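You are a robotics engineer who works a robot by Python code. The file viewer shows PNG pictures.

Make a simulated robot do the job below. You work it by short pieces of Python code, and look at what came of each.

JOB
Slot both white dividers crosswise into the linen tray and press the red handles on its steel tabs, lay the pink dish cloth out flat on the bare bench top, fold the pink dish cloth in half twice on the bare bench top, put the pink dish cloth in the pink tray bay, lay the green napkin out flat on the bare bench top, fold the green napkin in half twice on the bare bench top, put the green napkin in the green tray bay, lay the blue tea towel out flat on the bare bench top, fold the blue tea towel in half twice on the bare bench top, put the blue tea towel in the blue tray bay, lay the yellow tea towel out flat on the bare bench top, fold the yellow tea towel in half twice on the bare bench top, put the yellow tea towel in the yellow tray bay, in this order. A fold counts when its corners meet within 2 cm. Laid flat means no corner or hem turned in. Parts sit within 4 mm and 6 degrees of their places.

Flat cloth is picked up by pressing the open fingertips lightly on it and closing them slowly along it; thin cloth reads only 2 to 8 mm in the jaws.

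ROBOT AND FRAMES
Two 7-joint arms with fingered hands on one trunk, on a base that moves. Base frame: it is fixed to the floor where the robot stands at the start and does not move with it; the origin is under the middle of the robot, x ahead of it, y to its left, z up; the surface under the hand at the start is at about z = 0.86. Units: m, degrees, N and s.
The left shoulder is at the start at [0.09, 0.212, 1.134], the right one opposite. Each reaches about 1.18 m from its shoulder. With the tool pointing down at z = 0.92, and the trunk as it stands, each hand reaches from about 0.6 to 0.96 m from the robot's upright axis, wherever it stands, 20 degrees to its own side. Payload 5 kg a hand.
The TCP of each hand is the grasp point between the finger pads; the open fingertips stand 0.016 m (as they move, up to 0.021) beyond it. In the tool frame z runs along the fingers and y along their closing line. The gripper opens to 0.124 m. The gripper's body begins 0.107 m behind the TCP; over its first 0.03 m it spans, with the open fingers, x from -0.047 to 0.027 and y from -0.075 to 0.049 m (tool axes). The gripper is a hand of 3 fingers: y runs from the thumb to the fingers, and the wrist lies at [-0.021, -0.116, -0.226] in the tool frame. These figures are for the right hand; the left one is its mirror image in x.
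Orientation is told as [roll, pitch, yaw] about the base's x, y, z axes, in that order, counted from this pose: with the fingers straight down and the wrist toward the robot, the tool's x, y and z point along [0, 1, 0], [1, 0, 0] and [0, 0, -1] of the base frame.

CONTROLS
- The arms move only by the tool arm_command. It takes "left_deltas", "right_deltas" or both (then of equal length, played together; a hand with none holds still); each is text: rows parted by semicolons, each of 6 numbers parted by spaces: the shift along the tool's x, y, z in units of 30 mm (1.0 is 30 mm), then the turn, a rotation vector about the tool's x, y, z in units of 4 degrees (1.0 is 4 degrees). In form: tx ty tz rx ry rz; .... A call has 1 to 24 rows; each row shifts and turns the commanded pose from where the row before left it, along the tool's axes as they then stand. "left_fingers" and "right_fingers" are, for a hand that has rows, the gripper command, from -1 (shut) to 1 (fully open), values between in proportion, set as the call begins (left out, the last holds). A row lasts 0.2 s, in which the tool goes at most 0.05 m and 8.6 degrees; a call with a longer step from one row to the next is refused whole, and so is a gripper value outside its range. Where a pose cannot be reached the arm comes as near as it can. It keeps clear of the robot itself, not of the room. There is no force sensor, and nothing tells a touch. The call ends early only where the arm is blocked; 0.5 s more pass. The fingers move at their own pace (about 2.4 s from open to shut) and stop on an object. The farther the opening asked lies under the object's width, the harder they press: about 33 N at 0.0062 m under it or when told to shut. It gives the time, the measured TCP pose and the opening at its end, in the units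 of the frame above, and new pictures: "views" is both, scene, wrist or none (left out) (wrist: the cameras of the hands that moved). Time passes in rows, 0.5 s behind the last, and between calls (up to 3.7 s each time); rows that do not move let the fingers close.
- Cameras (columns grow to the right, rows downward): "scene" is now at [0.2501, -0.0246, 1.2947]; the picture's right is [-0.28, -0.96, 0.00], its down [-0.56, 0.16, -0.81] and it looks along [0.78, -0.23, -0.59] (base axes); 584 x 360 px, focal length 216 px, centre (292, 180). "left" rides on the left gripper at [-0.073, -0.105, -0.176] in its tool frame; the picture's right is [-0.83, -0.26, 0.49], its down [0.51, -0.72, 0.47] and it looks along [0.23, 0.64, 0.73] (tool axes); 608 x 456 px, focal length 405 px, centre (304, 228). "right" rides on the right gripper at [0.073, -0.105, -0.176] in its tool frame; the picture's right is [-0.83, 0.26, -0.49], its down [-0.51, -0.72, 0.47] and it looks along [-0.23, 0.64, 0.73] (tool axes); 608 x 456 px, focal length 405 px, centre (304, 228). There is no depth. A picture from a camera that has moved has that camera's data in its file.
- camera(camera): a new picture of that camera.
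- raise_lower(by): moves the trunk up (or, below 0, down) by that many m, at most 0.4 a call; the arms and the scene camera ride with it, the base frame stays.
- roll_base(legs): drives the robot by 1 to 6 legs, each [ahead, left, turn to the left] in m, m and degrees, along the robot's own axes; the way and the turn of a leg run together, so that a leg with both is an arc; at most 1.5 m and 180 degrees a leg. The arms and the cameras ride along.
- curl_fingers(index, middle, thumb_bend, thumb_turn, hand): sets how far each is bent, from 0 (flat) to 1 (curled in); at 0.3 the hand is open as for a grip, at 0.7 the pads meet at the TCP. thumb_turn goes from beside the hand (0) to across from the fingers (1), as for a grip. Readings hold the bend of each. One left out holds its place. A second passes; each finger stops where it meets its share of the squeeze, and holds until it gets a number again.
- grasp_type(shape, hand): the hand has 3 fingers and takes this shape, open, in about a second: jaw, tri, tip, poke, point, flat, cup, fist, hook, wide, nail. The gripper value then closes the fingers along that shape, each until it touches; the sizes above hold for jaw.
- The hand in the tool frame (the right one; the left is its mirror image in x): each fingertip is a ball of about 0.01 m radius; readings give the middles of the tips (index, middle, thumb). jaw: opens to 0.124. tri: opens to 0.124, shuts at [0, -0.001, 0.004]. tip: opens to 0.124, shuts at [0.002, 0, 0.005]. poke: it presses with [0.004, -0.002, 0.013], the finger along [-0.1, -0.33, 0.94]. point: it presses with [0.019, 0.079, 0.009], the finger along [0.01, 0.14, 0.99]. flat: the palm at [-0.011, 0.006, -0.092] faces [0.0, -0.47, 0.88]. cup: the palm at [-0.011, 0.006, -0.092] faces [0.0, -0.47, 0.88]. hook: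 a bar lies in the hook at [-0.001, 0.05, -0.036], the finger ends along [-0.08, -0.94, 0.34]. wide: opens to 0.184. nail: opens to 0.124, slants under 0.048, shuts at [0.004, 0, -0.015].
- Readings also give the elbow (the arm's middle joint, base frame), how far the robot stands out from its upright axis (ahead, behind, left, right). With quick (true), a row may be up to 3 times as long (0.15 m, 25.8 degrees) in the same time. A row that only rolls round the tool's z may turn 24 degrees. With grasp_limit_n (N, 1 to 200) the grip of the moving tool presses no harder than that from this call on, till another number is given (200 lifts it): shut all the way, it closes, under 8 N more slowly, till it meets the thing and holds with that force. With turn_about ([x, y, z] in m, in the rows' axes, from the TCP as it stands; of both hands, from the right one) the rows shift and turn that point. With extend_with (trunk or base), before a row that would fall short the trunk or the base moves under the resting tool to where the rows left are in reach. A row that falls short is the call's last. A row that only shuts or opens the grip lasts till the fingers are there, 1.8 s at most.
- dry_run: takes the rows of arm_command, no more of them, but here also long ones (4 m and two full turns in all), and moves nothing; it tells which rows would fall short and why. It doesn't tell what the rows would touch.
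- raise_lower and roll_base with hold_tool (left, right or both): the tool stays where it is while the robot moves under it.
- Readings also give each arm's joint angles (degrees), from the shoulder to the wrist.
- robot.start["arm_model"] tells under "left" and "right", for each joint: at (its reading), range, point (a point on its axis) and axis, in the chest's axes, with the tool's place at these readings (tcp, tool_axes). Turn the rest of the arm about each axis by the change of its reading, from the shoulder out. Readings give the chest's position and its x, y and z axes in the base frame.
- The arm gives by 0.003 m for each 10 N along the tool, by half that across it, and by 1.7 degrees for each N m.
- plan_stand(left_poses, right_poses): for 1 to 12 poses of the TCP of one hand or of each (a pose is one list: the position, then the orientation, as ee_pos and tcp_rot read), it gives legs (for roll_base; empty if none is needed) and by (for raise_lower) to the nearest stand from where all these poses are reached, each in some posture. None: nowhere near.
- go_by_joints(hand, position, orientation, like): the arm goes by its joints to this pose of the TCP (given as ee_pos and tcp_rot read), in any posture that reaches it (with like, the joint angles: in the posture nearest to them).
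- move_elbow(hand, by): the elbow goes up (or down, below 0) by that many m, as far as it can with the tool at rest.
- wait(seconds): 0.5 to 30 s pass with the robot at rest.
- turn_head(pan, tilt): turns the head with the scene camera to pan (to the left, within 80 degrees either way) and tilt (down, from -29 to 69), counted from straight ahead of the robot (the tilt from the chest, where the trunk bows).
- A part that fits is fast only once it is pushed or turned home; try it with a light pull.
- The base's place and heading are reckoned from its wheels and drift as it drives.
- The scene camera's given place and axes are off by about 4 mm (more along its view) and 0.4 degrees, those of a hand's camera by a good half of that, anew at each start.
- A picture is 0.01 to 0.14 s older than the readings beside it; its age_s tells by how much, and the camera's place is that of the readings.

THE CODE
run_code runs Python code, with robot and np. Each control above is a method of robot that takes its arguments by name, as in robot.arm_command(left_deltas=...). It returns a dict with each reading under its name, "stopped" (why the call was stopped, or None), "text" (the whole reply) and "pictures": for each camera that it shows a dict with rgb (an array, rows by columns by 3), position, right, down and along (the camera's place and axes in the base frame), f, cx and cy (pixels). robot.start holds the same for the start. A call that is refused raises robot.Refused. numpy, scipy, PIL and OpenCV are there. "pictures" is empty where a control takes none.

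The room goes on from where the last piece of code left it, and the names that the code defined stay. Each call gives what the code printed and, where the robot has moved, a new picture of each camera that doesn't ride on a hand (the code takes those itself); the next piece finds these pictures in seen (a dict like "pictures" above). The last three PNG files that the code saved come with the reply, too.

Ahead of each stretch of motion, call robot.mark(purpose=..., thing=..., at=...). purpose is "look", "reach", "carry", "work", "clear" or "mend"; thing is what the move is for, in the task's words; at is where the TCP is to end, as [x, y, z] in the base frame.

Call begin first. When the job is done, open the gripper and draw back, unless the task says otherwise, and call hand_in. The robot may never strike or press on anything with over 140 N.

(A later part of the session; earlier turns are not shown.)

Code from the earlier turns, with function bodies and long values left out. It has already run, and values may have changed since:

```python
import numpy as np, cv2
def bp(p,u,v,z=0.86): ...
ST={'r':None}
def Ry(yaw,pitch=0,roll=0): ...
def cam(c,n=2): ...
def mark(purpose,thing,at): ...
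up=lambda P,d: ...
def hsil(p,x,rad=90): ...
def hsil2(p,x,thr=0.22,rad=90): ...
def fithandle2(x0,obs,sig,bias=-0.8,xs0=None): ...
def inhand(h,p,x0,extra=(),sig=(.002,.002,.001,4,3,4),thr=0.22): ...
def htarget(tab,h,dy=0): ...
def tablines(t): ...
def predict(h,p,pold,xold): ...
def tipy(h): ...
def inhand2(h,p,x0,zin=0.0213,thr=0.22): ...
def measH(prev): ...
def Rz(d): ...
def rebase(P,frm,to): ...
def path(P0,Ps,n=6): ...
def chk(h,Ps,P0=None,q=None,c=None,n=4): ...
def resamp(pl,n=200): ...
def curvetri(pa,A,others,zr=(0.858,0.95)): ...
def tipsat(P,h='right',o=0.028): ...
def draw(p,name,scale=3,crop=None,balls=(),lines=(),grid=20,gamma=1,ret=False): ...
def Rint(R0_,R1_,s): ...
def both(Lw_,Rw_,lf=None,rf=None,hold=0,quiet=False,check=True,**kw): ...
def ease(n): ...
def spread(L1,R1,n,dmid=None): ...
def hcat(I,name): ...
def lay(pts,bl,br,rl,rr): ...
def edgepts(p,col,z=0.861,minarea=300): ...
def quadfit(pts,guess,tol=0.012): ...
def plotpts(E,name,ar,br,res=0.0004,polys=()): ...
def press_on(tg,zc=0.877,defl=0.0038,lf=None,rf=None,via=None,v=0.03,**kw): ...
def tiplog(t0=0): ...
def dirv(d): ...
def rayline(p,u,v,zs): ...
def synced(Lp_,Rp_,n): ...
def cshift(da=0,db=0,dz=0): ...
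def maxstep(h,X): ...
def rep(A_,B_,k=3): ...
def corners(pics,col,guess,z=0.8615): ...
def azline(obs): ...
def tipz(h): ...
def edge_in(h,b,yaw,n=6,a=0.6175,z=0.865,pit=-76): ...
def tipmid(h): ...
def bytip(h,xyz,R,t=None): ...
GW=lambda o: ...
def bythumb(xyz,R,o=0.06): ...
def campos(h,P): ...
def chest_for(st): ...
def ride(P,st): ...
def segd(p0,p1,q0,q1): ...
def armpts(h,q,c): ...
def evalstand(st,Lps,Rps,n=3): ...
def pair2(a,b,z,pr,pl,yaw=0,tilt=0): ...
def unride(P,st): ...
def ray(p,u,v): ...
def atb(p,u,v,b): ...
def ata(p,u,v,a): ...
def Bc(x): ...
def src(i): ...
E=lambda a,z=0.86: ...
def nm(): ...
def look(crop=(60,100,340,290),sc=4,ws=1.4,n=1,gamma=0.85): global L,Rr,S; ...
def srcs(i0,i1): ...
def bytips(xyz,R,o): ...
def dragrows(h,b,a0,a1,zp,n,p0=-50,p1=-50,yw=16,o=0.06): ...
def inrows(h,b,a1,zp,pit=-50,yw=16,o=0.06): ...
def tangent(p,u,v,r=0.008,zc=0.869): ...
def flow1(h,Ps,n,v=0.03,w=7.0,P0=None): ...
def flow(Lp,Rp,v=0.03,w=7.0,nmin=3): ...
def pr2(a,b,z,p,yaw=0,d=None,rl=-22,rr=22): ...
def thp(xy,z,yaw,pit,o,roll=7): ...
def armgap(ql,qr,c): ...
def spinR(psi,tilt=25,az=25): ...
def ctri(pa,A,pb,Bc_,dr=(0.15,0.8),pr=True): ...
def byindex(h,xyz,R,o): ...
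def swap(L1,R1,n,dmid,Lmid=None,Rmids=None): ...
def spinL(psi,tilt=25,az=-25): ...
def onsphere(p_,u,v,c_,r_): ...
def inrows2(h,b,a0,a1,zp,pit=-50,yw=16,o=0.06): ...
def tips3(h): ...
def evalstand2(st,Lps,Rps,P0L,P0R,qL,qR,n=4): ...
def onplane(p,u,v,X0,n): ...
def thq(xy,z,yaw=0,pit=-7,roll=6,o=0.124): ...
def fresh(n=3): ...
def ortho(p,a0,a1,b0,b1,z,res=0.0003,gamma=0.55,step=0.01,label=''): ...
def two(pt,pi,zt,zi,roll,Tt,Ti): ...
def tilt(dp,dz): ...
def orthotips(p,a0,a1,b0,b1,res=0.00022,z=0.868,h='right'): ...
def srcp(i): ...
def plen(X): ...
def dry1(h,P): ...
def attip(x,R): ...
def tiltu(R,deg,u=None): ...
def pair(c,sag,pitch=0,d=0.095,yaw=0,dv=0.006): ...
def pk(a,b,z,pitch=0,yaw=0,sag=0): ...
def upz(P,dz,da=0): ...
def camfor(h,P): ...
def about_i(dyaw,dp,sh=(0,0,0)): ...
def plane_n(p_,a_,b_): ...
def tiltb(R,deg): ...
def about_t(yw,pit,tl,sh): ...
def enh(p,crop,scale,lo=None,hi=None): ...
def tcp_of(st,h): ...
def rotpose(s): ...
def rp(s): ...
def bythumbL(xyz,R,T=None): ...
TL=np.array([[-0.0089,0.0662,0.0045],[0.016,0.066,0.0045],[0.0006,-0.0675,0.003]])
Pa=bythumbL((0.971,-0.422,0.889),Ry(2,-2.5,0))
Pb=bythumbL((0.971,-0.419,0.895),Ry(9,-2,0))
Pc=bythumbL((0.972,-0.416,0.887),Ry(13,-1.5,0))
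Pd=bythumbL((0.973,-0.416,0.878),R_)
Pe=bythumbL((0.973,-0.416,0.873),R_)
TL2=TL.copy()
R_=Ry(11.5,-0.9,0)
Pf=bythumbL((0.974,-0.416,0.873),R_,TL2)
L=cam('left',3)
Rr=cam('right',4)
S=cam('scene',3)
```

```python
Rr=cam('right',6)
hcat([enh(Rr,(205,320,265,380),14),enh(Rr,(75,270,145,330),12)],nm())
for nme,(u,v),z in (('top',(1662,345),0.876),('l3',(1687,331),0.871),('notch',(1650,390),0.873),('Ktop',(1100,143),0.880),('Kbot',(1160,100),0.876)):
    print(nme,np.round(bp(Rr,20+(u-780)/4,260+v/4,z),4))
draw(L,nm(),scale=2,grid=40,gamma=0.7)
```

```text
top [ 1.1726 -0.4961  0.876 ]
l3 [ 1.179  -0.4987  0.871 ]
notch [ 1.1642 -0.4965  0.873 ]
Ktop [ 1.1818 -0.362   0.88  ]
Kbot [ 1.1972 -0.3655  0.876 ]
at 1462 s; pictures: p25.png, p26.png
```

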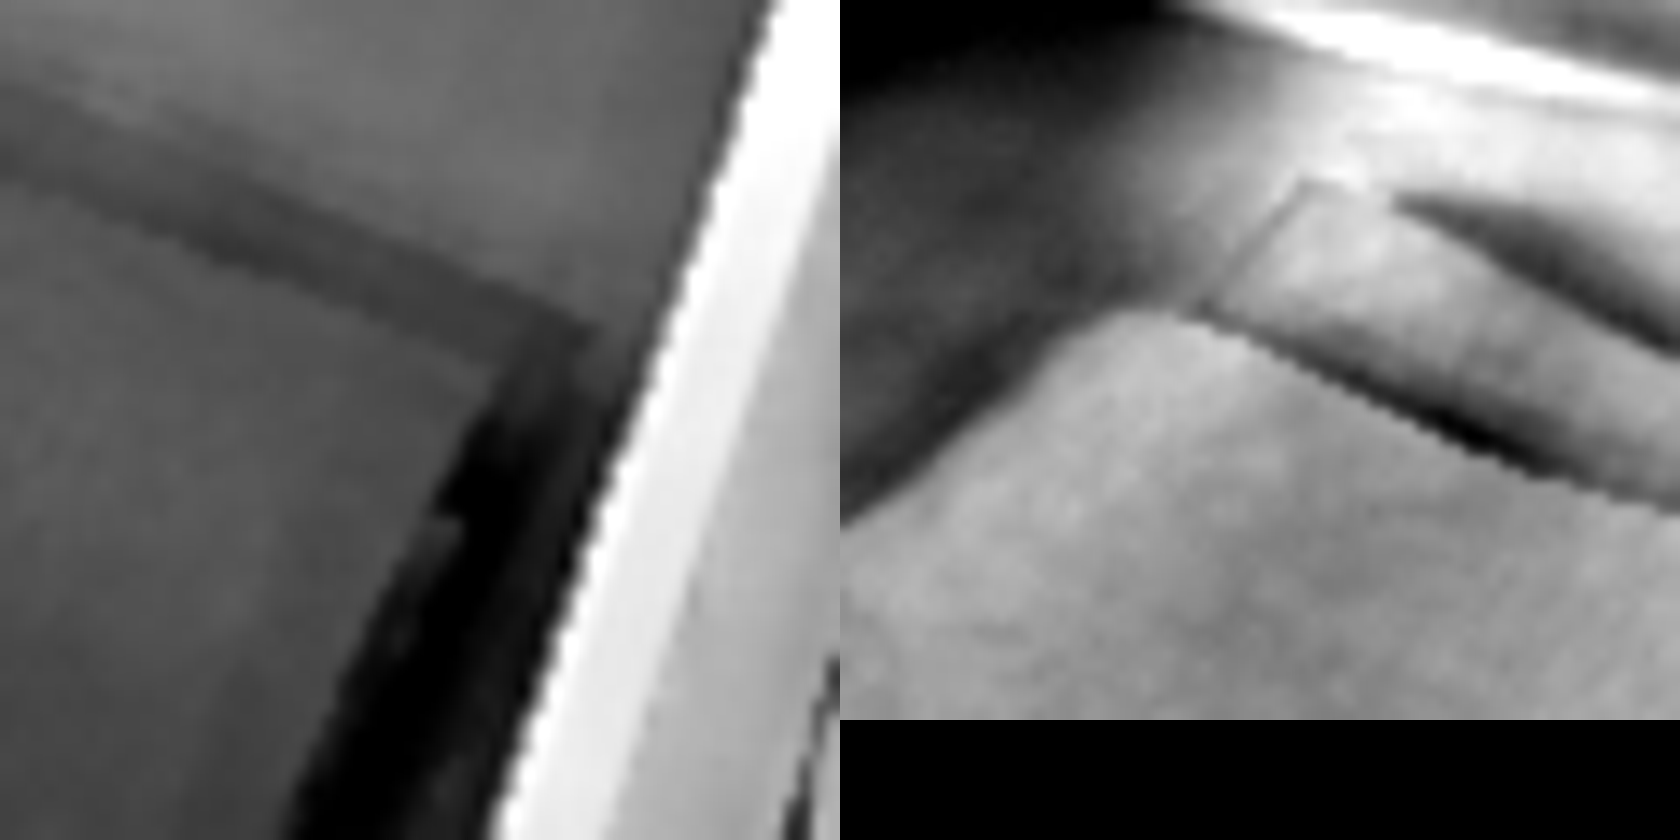

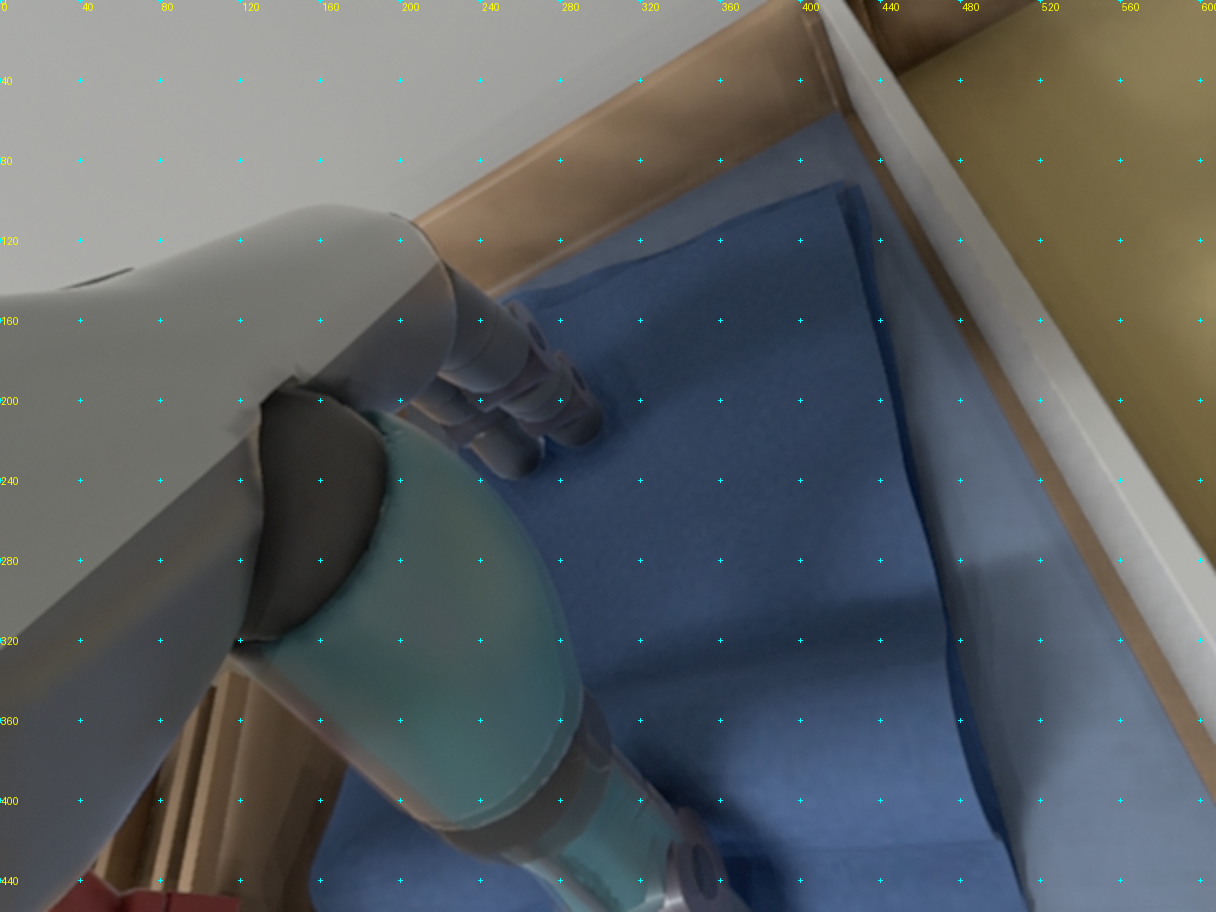

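```python
TL3=np.array([[-0.0085,0.080,-0.0005],[0.0156,0.081,-0.0005],[-0.0004,-0.081,-0.003]])
R_=Ry(12,-1.3,0); Pg=bythumbL((0.972,-0.416,0.8715),R_,TL3)
print(np.round(Pg[0]-Pf[0],4))
both([Pg,Pg],None,lf=GW(0.137))
print(np.round(tips3('left'),4),ST['r']['left_fingertips'])
L=cam('left',3); Rr=cam('right',6); S=cam('scene',3)
hcat([enh(L,(280,200,540,456),3),enh(Rr,(20,260,260,456),4)],nm())
hcat([enh(Rr,(205,315,265,375),14),enh(Rr,(75,265,145,325),12)],nm())
```

```text
[ 0.0036  0.0029 -0.0048]
t 1463.1 stopped: None base [  0.2457   0.0255 -11.3   ] chest z 1.1433
  left [ 1.0526 -0.4017  0.8759] [ 0.  -1.3 12. ] open 0.139 elb [0.81 0.02 1.12] q [122  -8 -92  60  52 -89  93] err [ 1.5 -3.   5.6]
  right [ 1.1486 -0.5558  0.999 ] [29.5 -0.3  0. ] open 0.0469 elb [ 0.62 -0.55  1.1 ] q [116  39 -58  41  99 -71  -6] err [-1.4 -0.8 -1. ]
[[ 1.1341 -0.393   0.8787]
 [ 1.1279 -0.3704  0.878 ]
 [ 0.9753 -0.4178  0.8763]] [[-0.0084, 0.0815, -0.001], [0.015, 0.0801, -0.0003], [0.0004, -0.079, -0.0022]]
at 1464 s; pictures: scene, p27.png, p28.png
```

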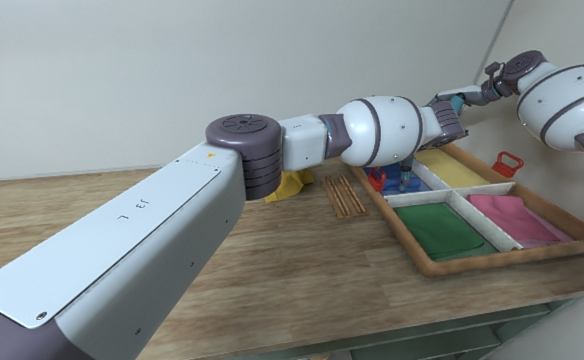

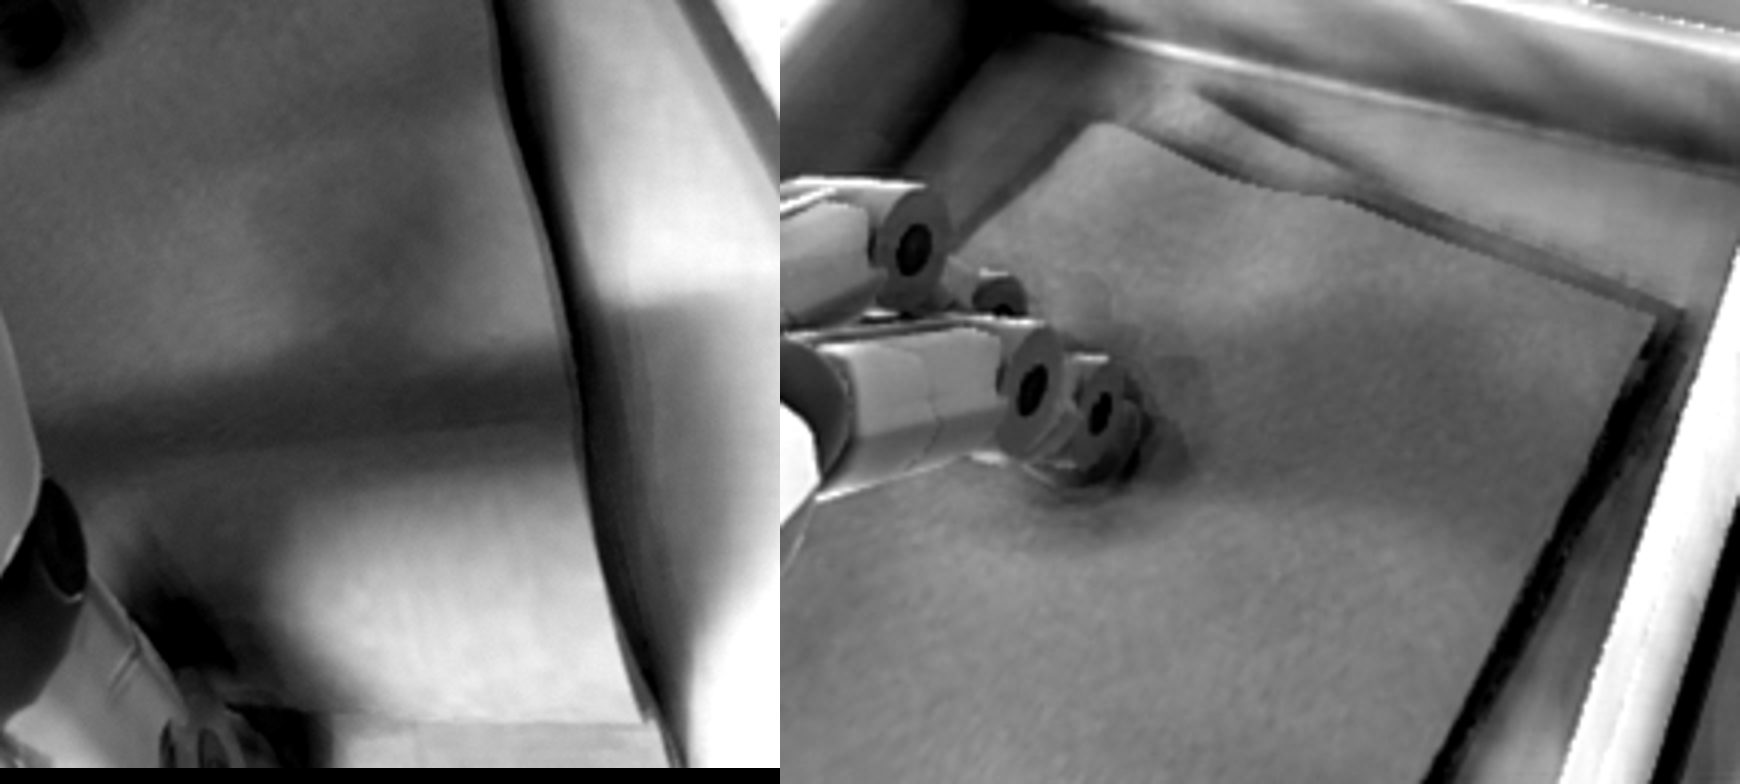

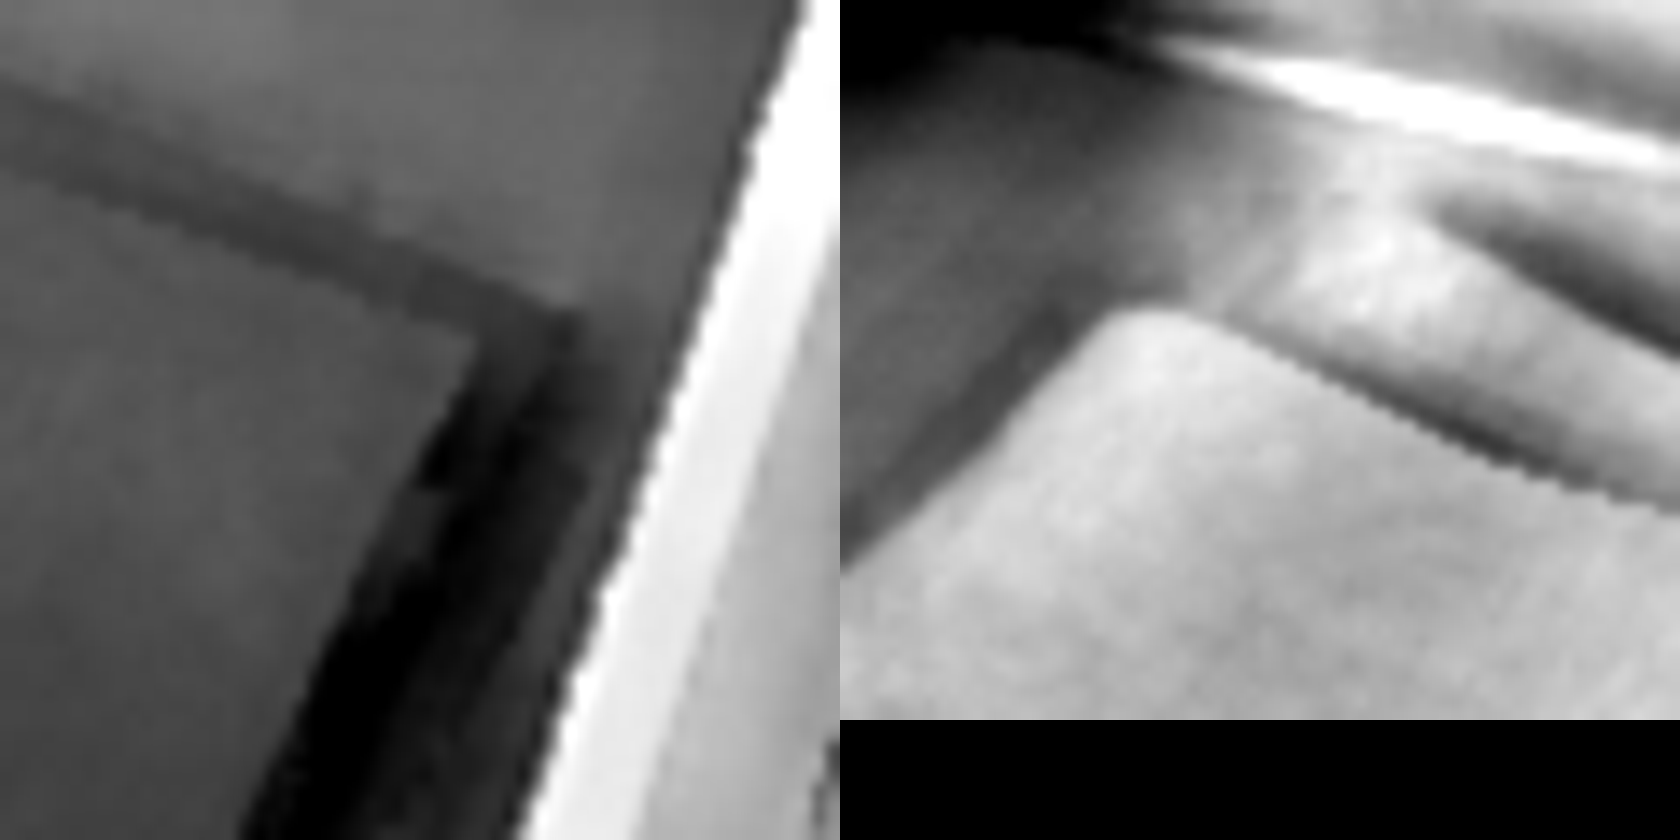

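```python
def cpt(p,crop,sc,off,u,v,z): return np.round(bp(p,crop[0]+(u-off)/sc,crop[1]+v/sc,z),4)
for nme,(u,v),z in (('top',(480,340),0.877),('l3',(585,312),0.871),('l2',(450,490),0.874),('l4',(585,470),0.868)): print(nme,cpt(Rr,(205,315),14,0,u,v,z))
for nme,(u,v),z in (('Kt',(1140,305),0.881),('Kb',(1370,190),0.876)): print(nme,cpt(Rr,(75,265),12,840,u,v,z))
mark('clear','blue tea towel',Pg[0]+[0,0,0.075])
both([(Pg[0]+[0,0,dz],Pg[1]) for dz in (0.008,0.022,0.048,0.075)],None)
L=cam('left',4); Rr=cam('right',6); S=cam('scene',3)
hcat([draw(L,None,scale=1.6,grid=40,gamma=0.7,ret=True),enh(Rr,(20,260,260,456),3.7)],nm())
hcat([enh(Rr,(205,315,265,375),14),enh(Rr,(75,265,145,325),12)],nm())
draw(S,nm(),scale=10,crop=(345,145,445,205),grid=10,gamma=0.7)
```

```text
top [ 1.1775 -0.493   0.877 ]
l3 [ 1.1835 -0.4968  0.871 ]
l2 [ 1.1695 -0.4939  0.874 ]
l4 [ 1.1753 -0.4996  0.868 ]
Kt [ 1.186  -0.3591  0.881 ]
Kb [ 1.2021 -0.3662  0.876 ]
t 1465.1 stopped: None base [  0.2456   0.0254 -11.3   ] chest z 1.1434
  left [ 1.0529 -0.3986  0.9463] [ 0.1 -1.  12. ] open 0.137 elb [0.82 0.03 1.16] q [127  -8 -90  61  55 -92  90] err [1.7 0.2 1. ]
  right [ 1.1492 -0.5558  0.9992] [29.6 -0.2  0. ] open 0.0469 elb [ 0.62 -0.55  1.1 ] q [116  39 -58  41  99 -71  -6] err [-0.8 -0.8 -0.8]
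Traceback (most recent call last):
  File "code675", line 7, in <module>
    hcat([draw(L,None,scale=1.6,grid=40,gamma=0.7,ret=True),enh(Rr,(20,260,260,456),3.7)],nm())
                                                            ~~~^^^^^^^^^^^^^^^^^^^^^^^^^
  File "code633", line 7, in enh
    return Image.fromarray((255*((g-lo)/(hi-lo)).clip(0,1)).astype(np.uint8)).resize(((x1-x0)*scale,(y1-y0)*scale),Image.BICUBIC).convert('RGB')
           ~~~~~~~~~~~~~~~~~~~~~~~~~~~~~~~~~~~~~~~~~~~~~~~~~~~~~~~~~~~~~~~~~~~~~~~~~^^^^^^^^^^^^^^^^^^^^^^^^^^^^^^^^^^^^^^^^^^^^^
TypeError: 'float' object cannot be interpreted as an integer
at 1465 s; pictures: scene
```

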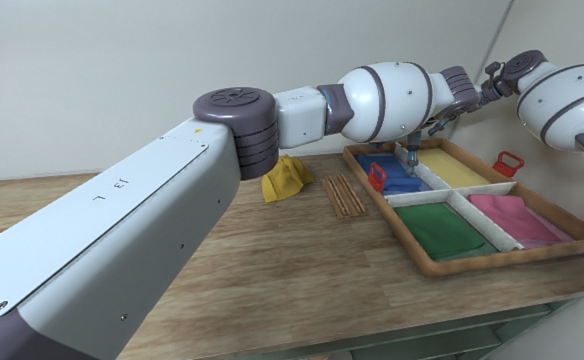

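```python
hcat([draw(L,None,scale=1.6,grid=40,gamma=0.7,ret=True),enh(Rr,(20,260,260,456),4)],nm())
hcat([enh(Rr,(205,315,265,375),14),enh(Rr,(75,265,145,325),12)],nm())
draw(S,nm(),scale=10,crop=(345,145,445,205),grid=10,gamma=0.7)
```

```text
at 1465 s; pictures: p29.png, p30.png, p31.png
```

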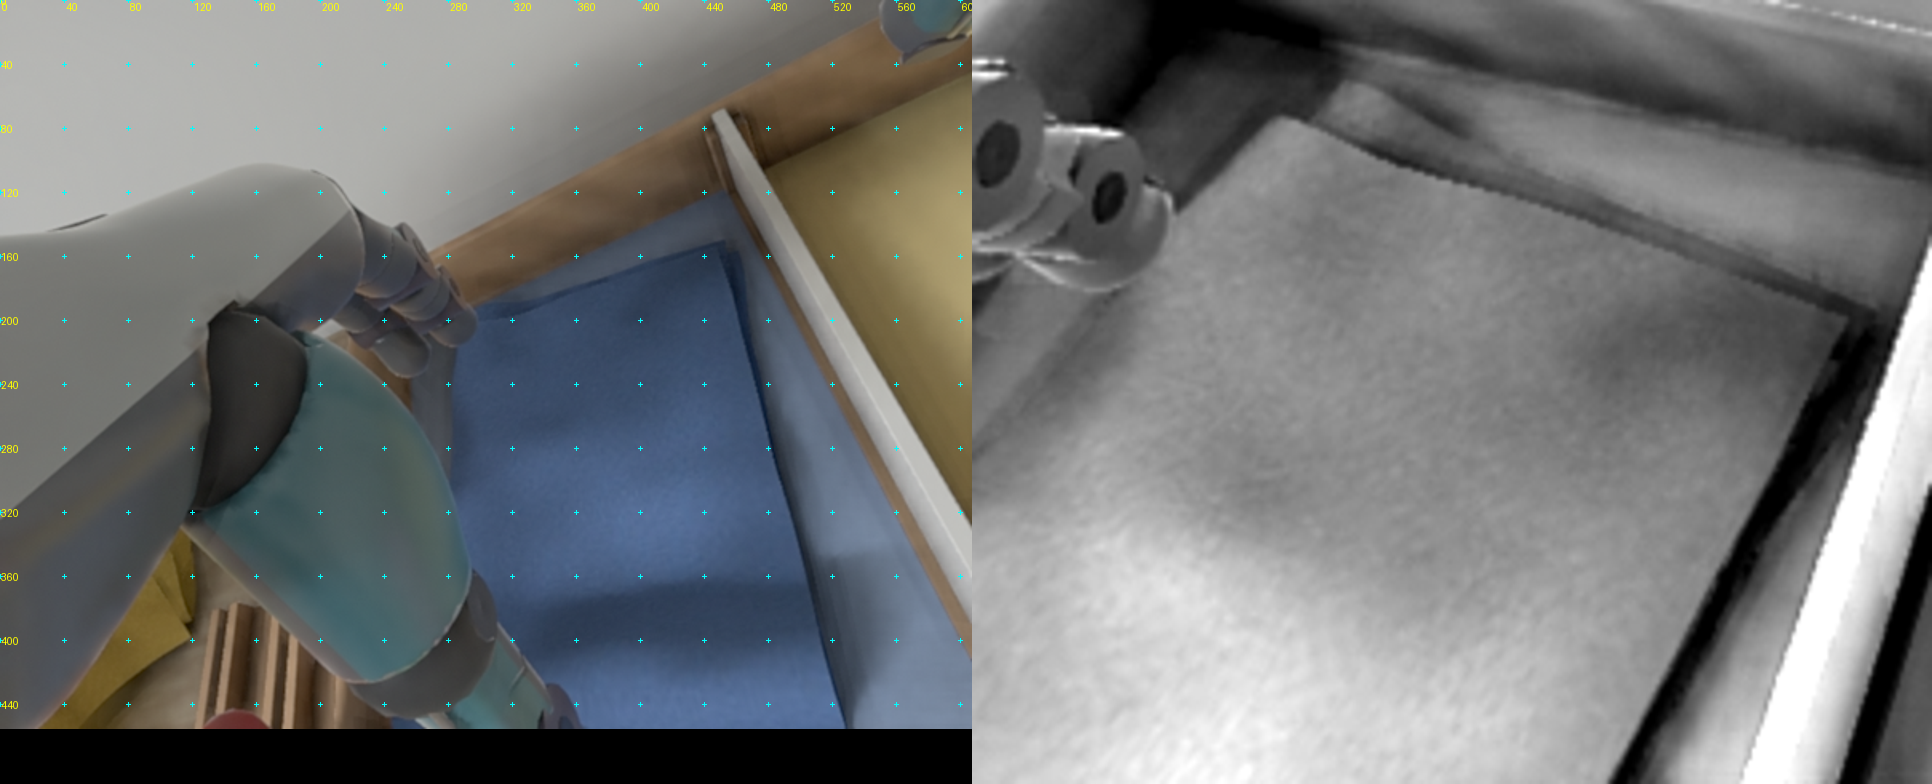

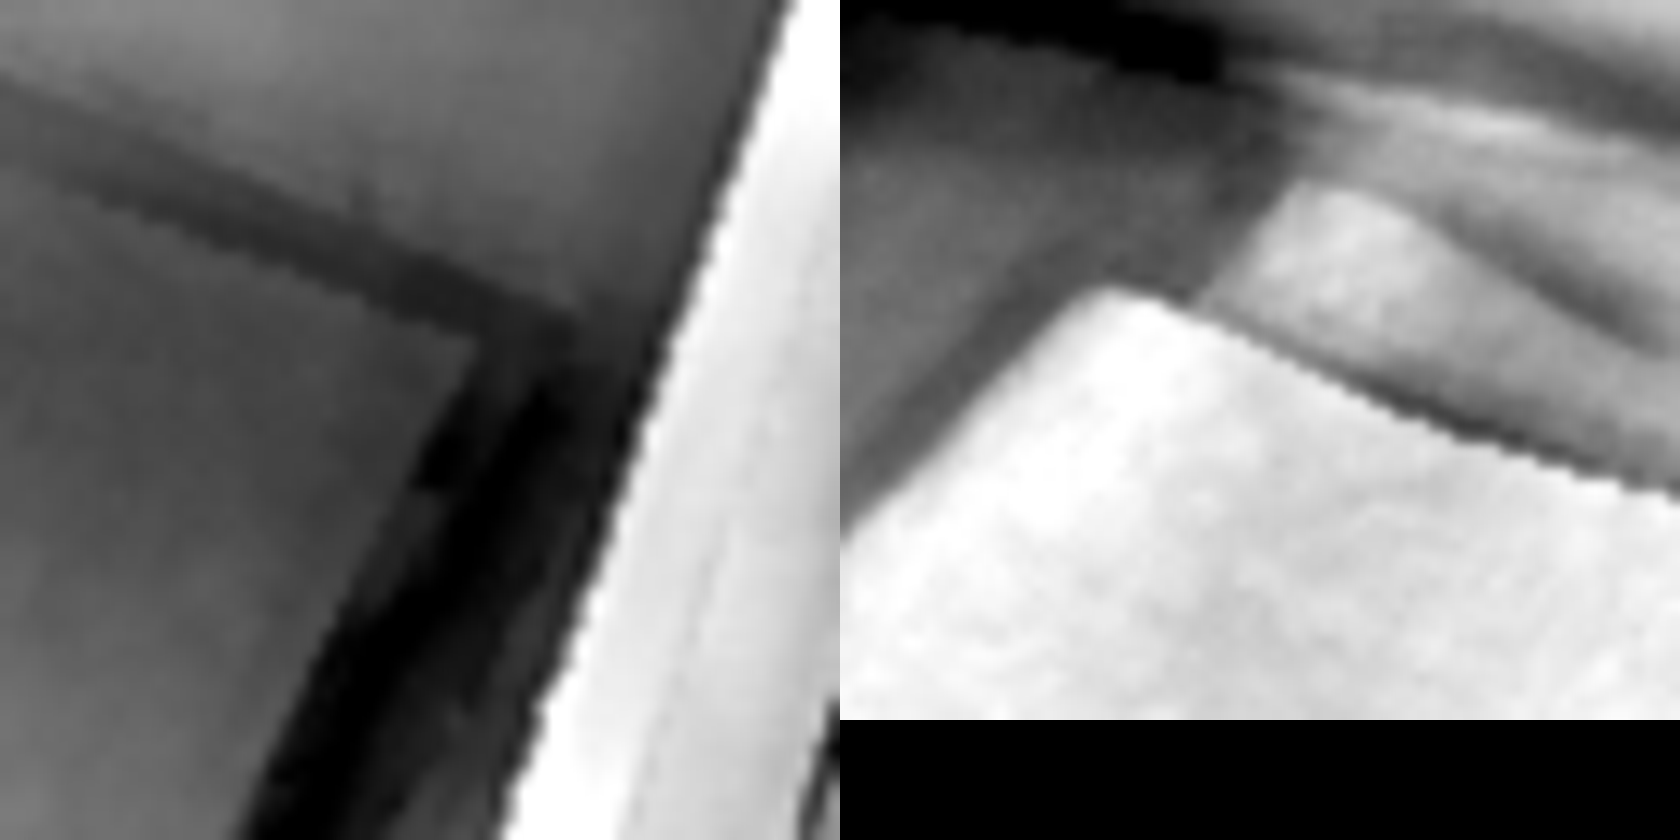

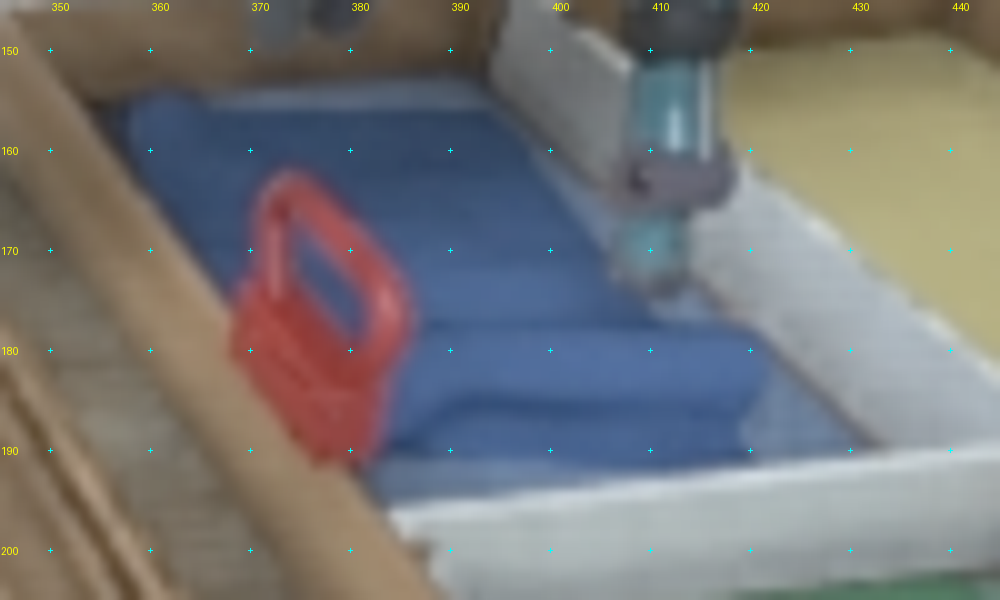

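```python
import re
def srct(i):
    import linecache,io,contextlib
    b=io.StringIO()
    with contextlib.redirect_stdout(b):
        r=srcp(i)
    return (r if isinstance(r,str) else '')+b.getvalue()
out=[]
for i in range(612,660):
    try: s=srct(i)
    except Exception as e: s='ERR '+str(e)
    if re.search(r'both\(|drive\(|arm_command|grasp_type|raise_lower',s): out.append(f'#### {i}\n'+s)
txt='\n'.join(out); print(len(txt))
for k in range(0,len(txt),15000): open(f'/workdir/runs/start0/src_y{k//15000}.txt','w').write(txt[k:k+15000])
S=cam('scene',8)
draw(S,nm(),scale=16,crop=(250,145,325,210),grid=10,gamma=0.9)
```

```text
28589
at 1465 s; pictures: p32.png
```

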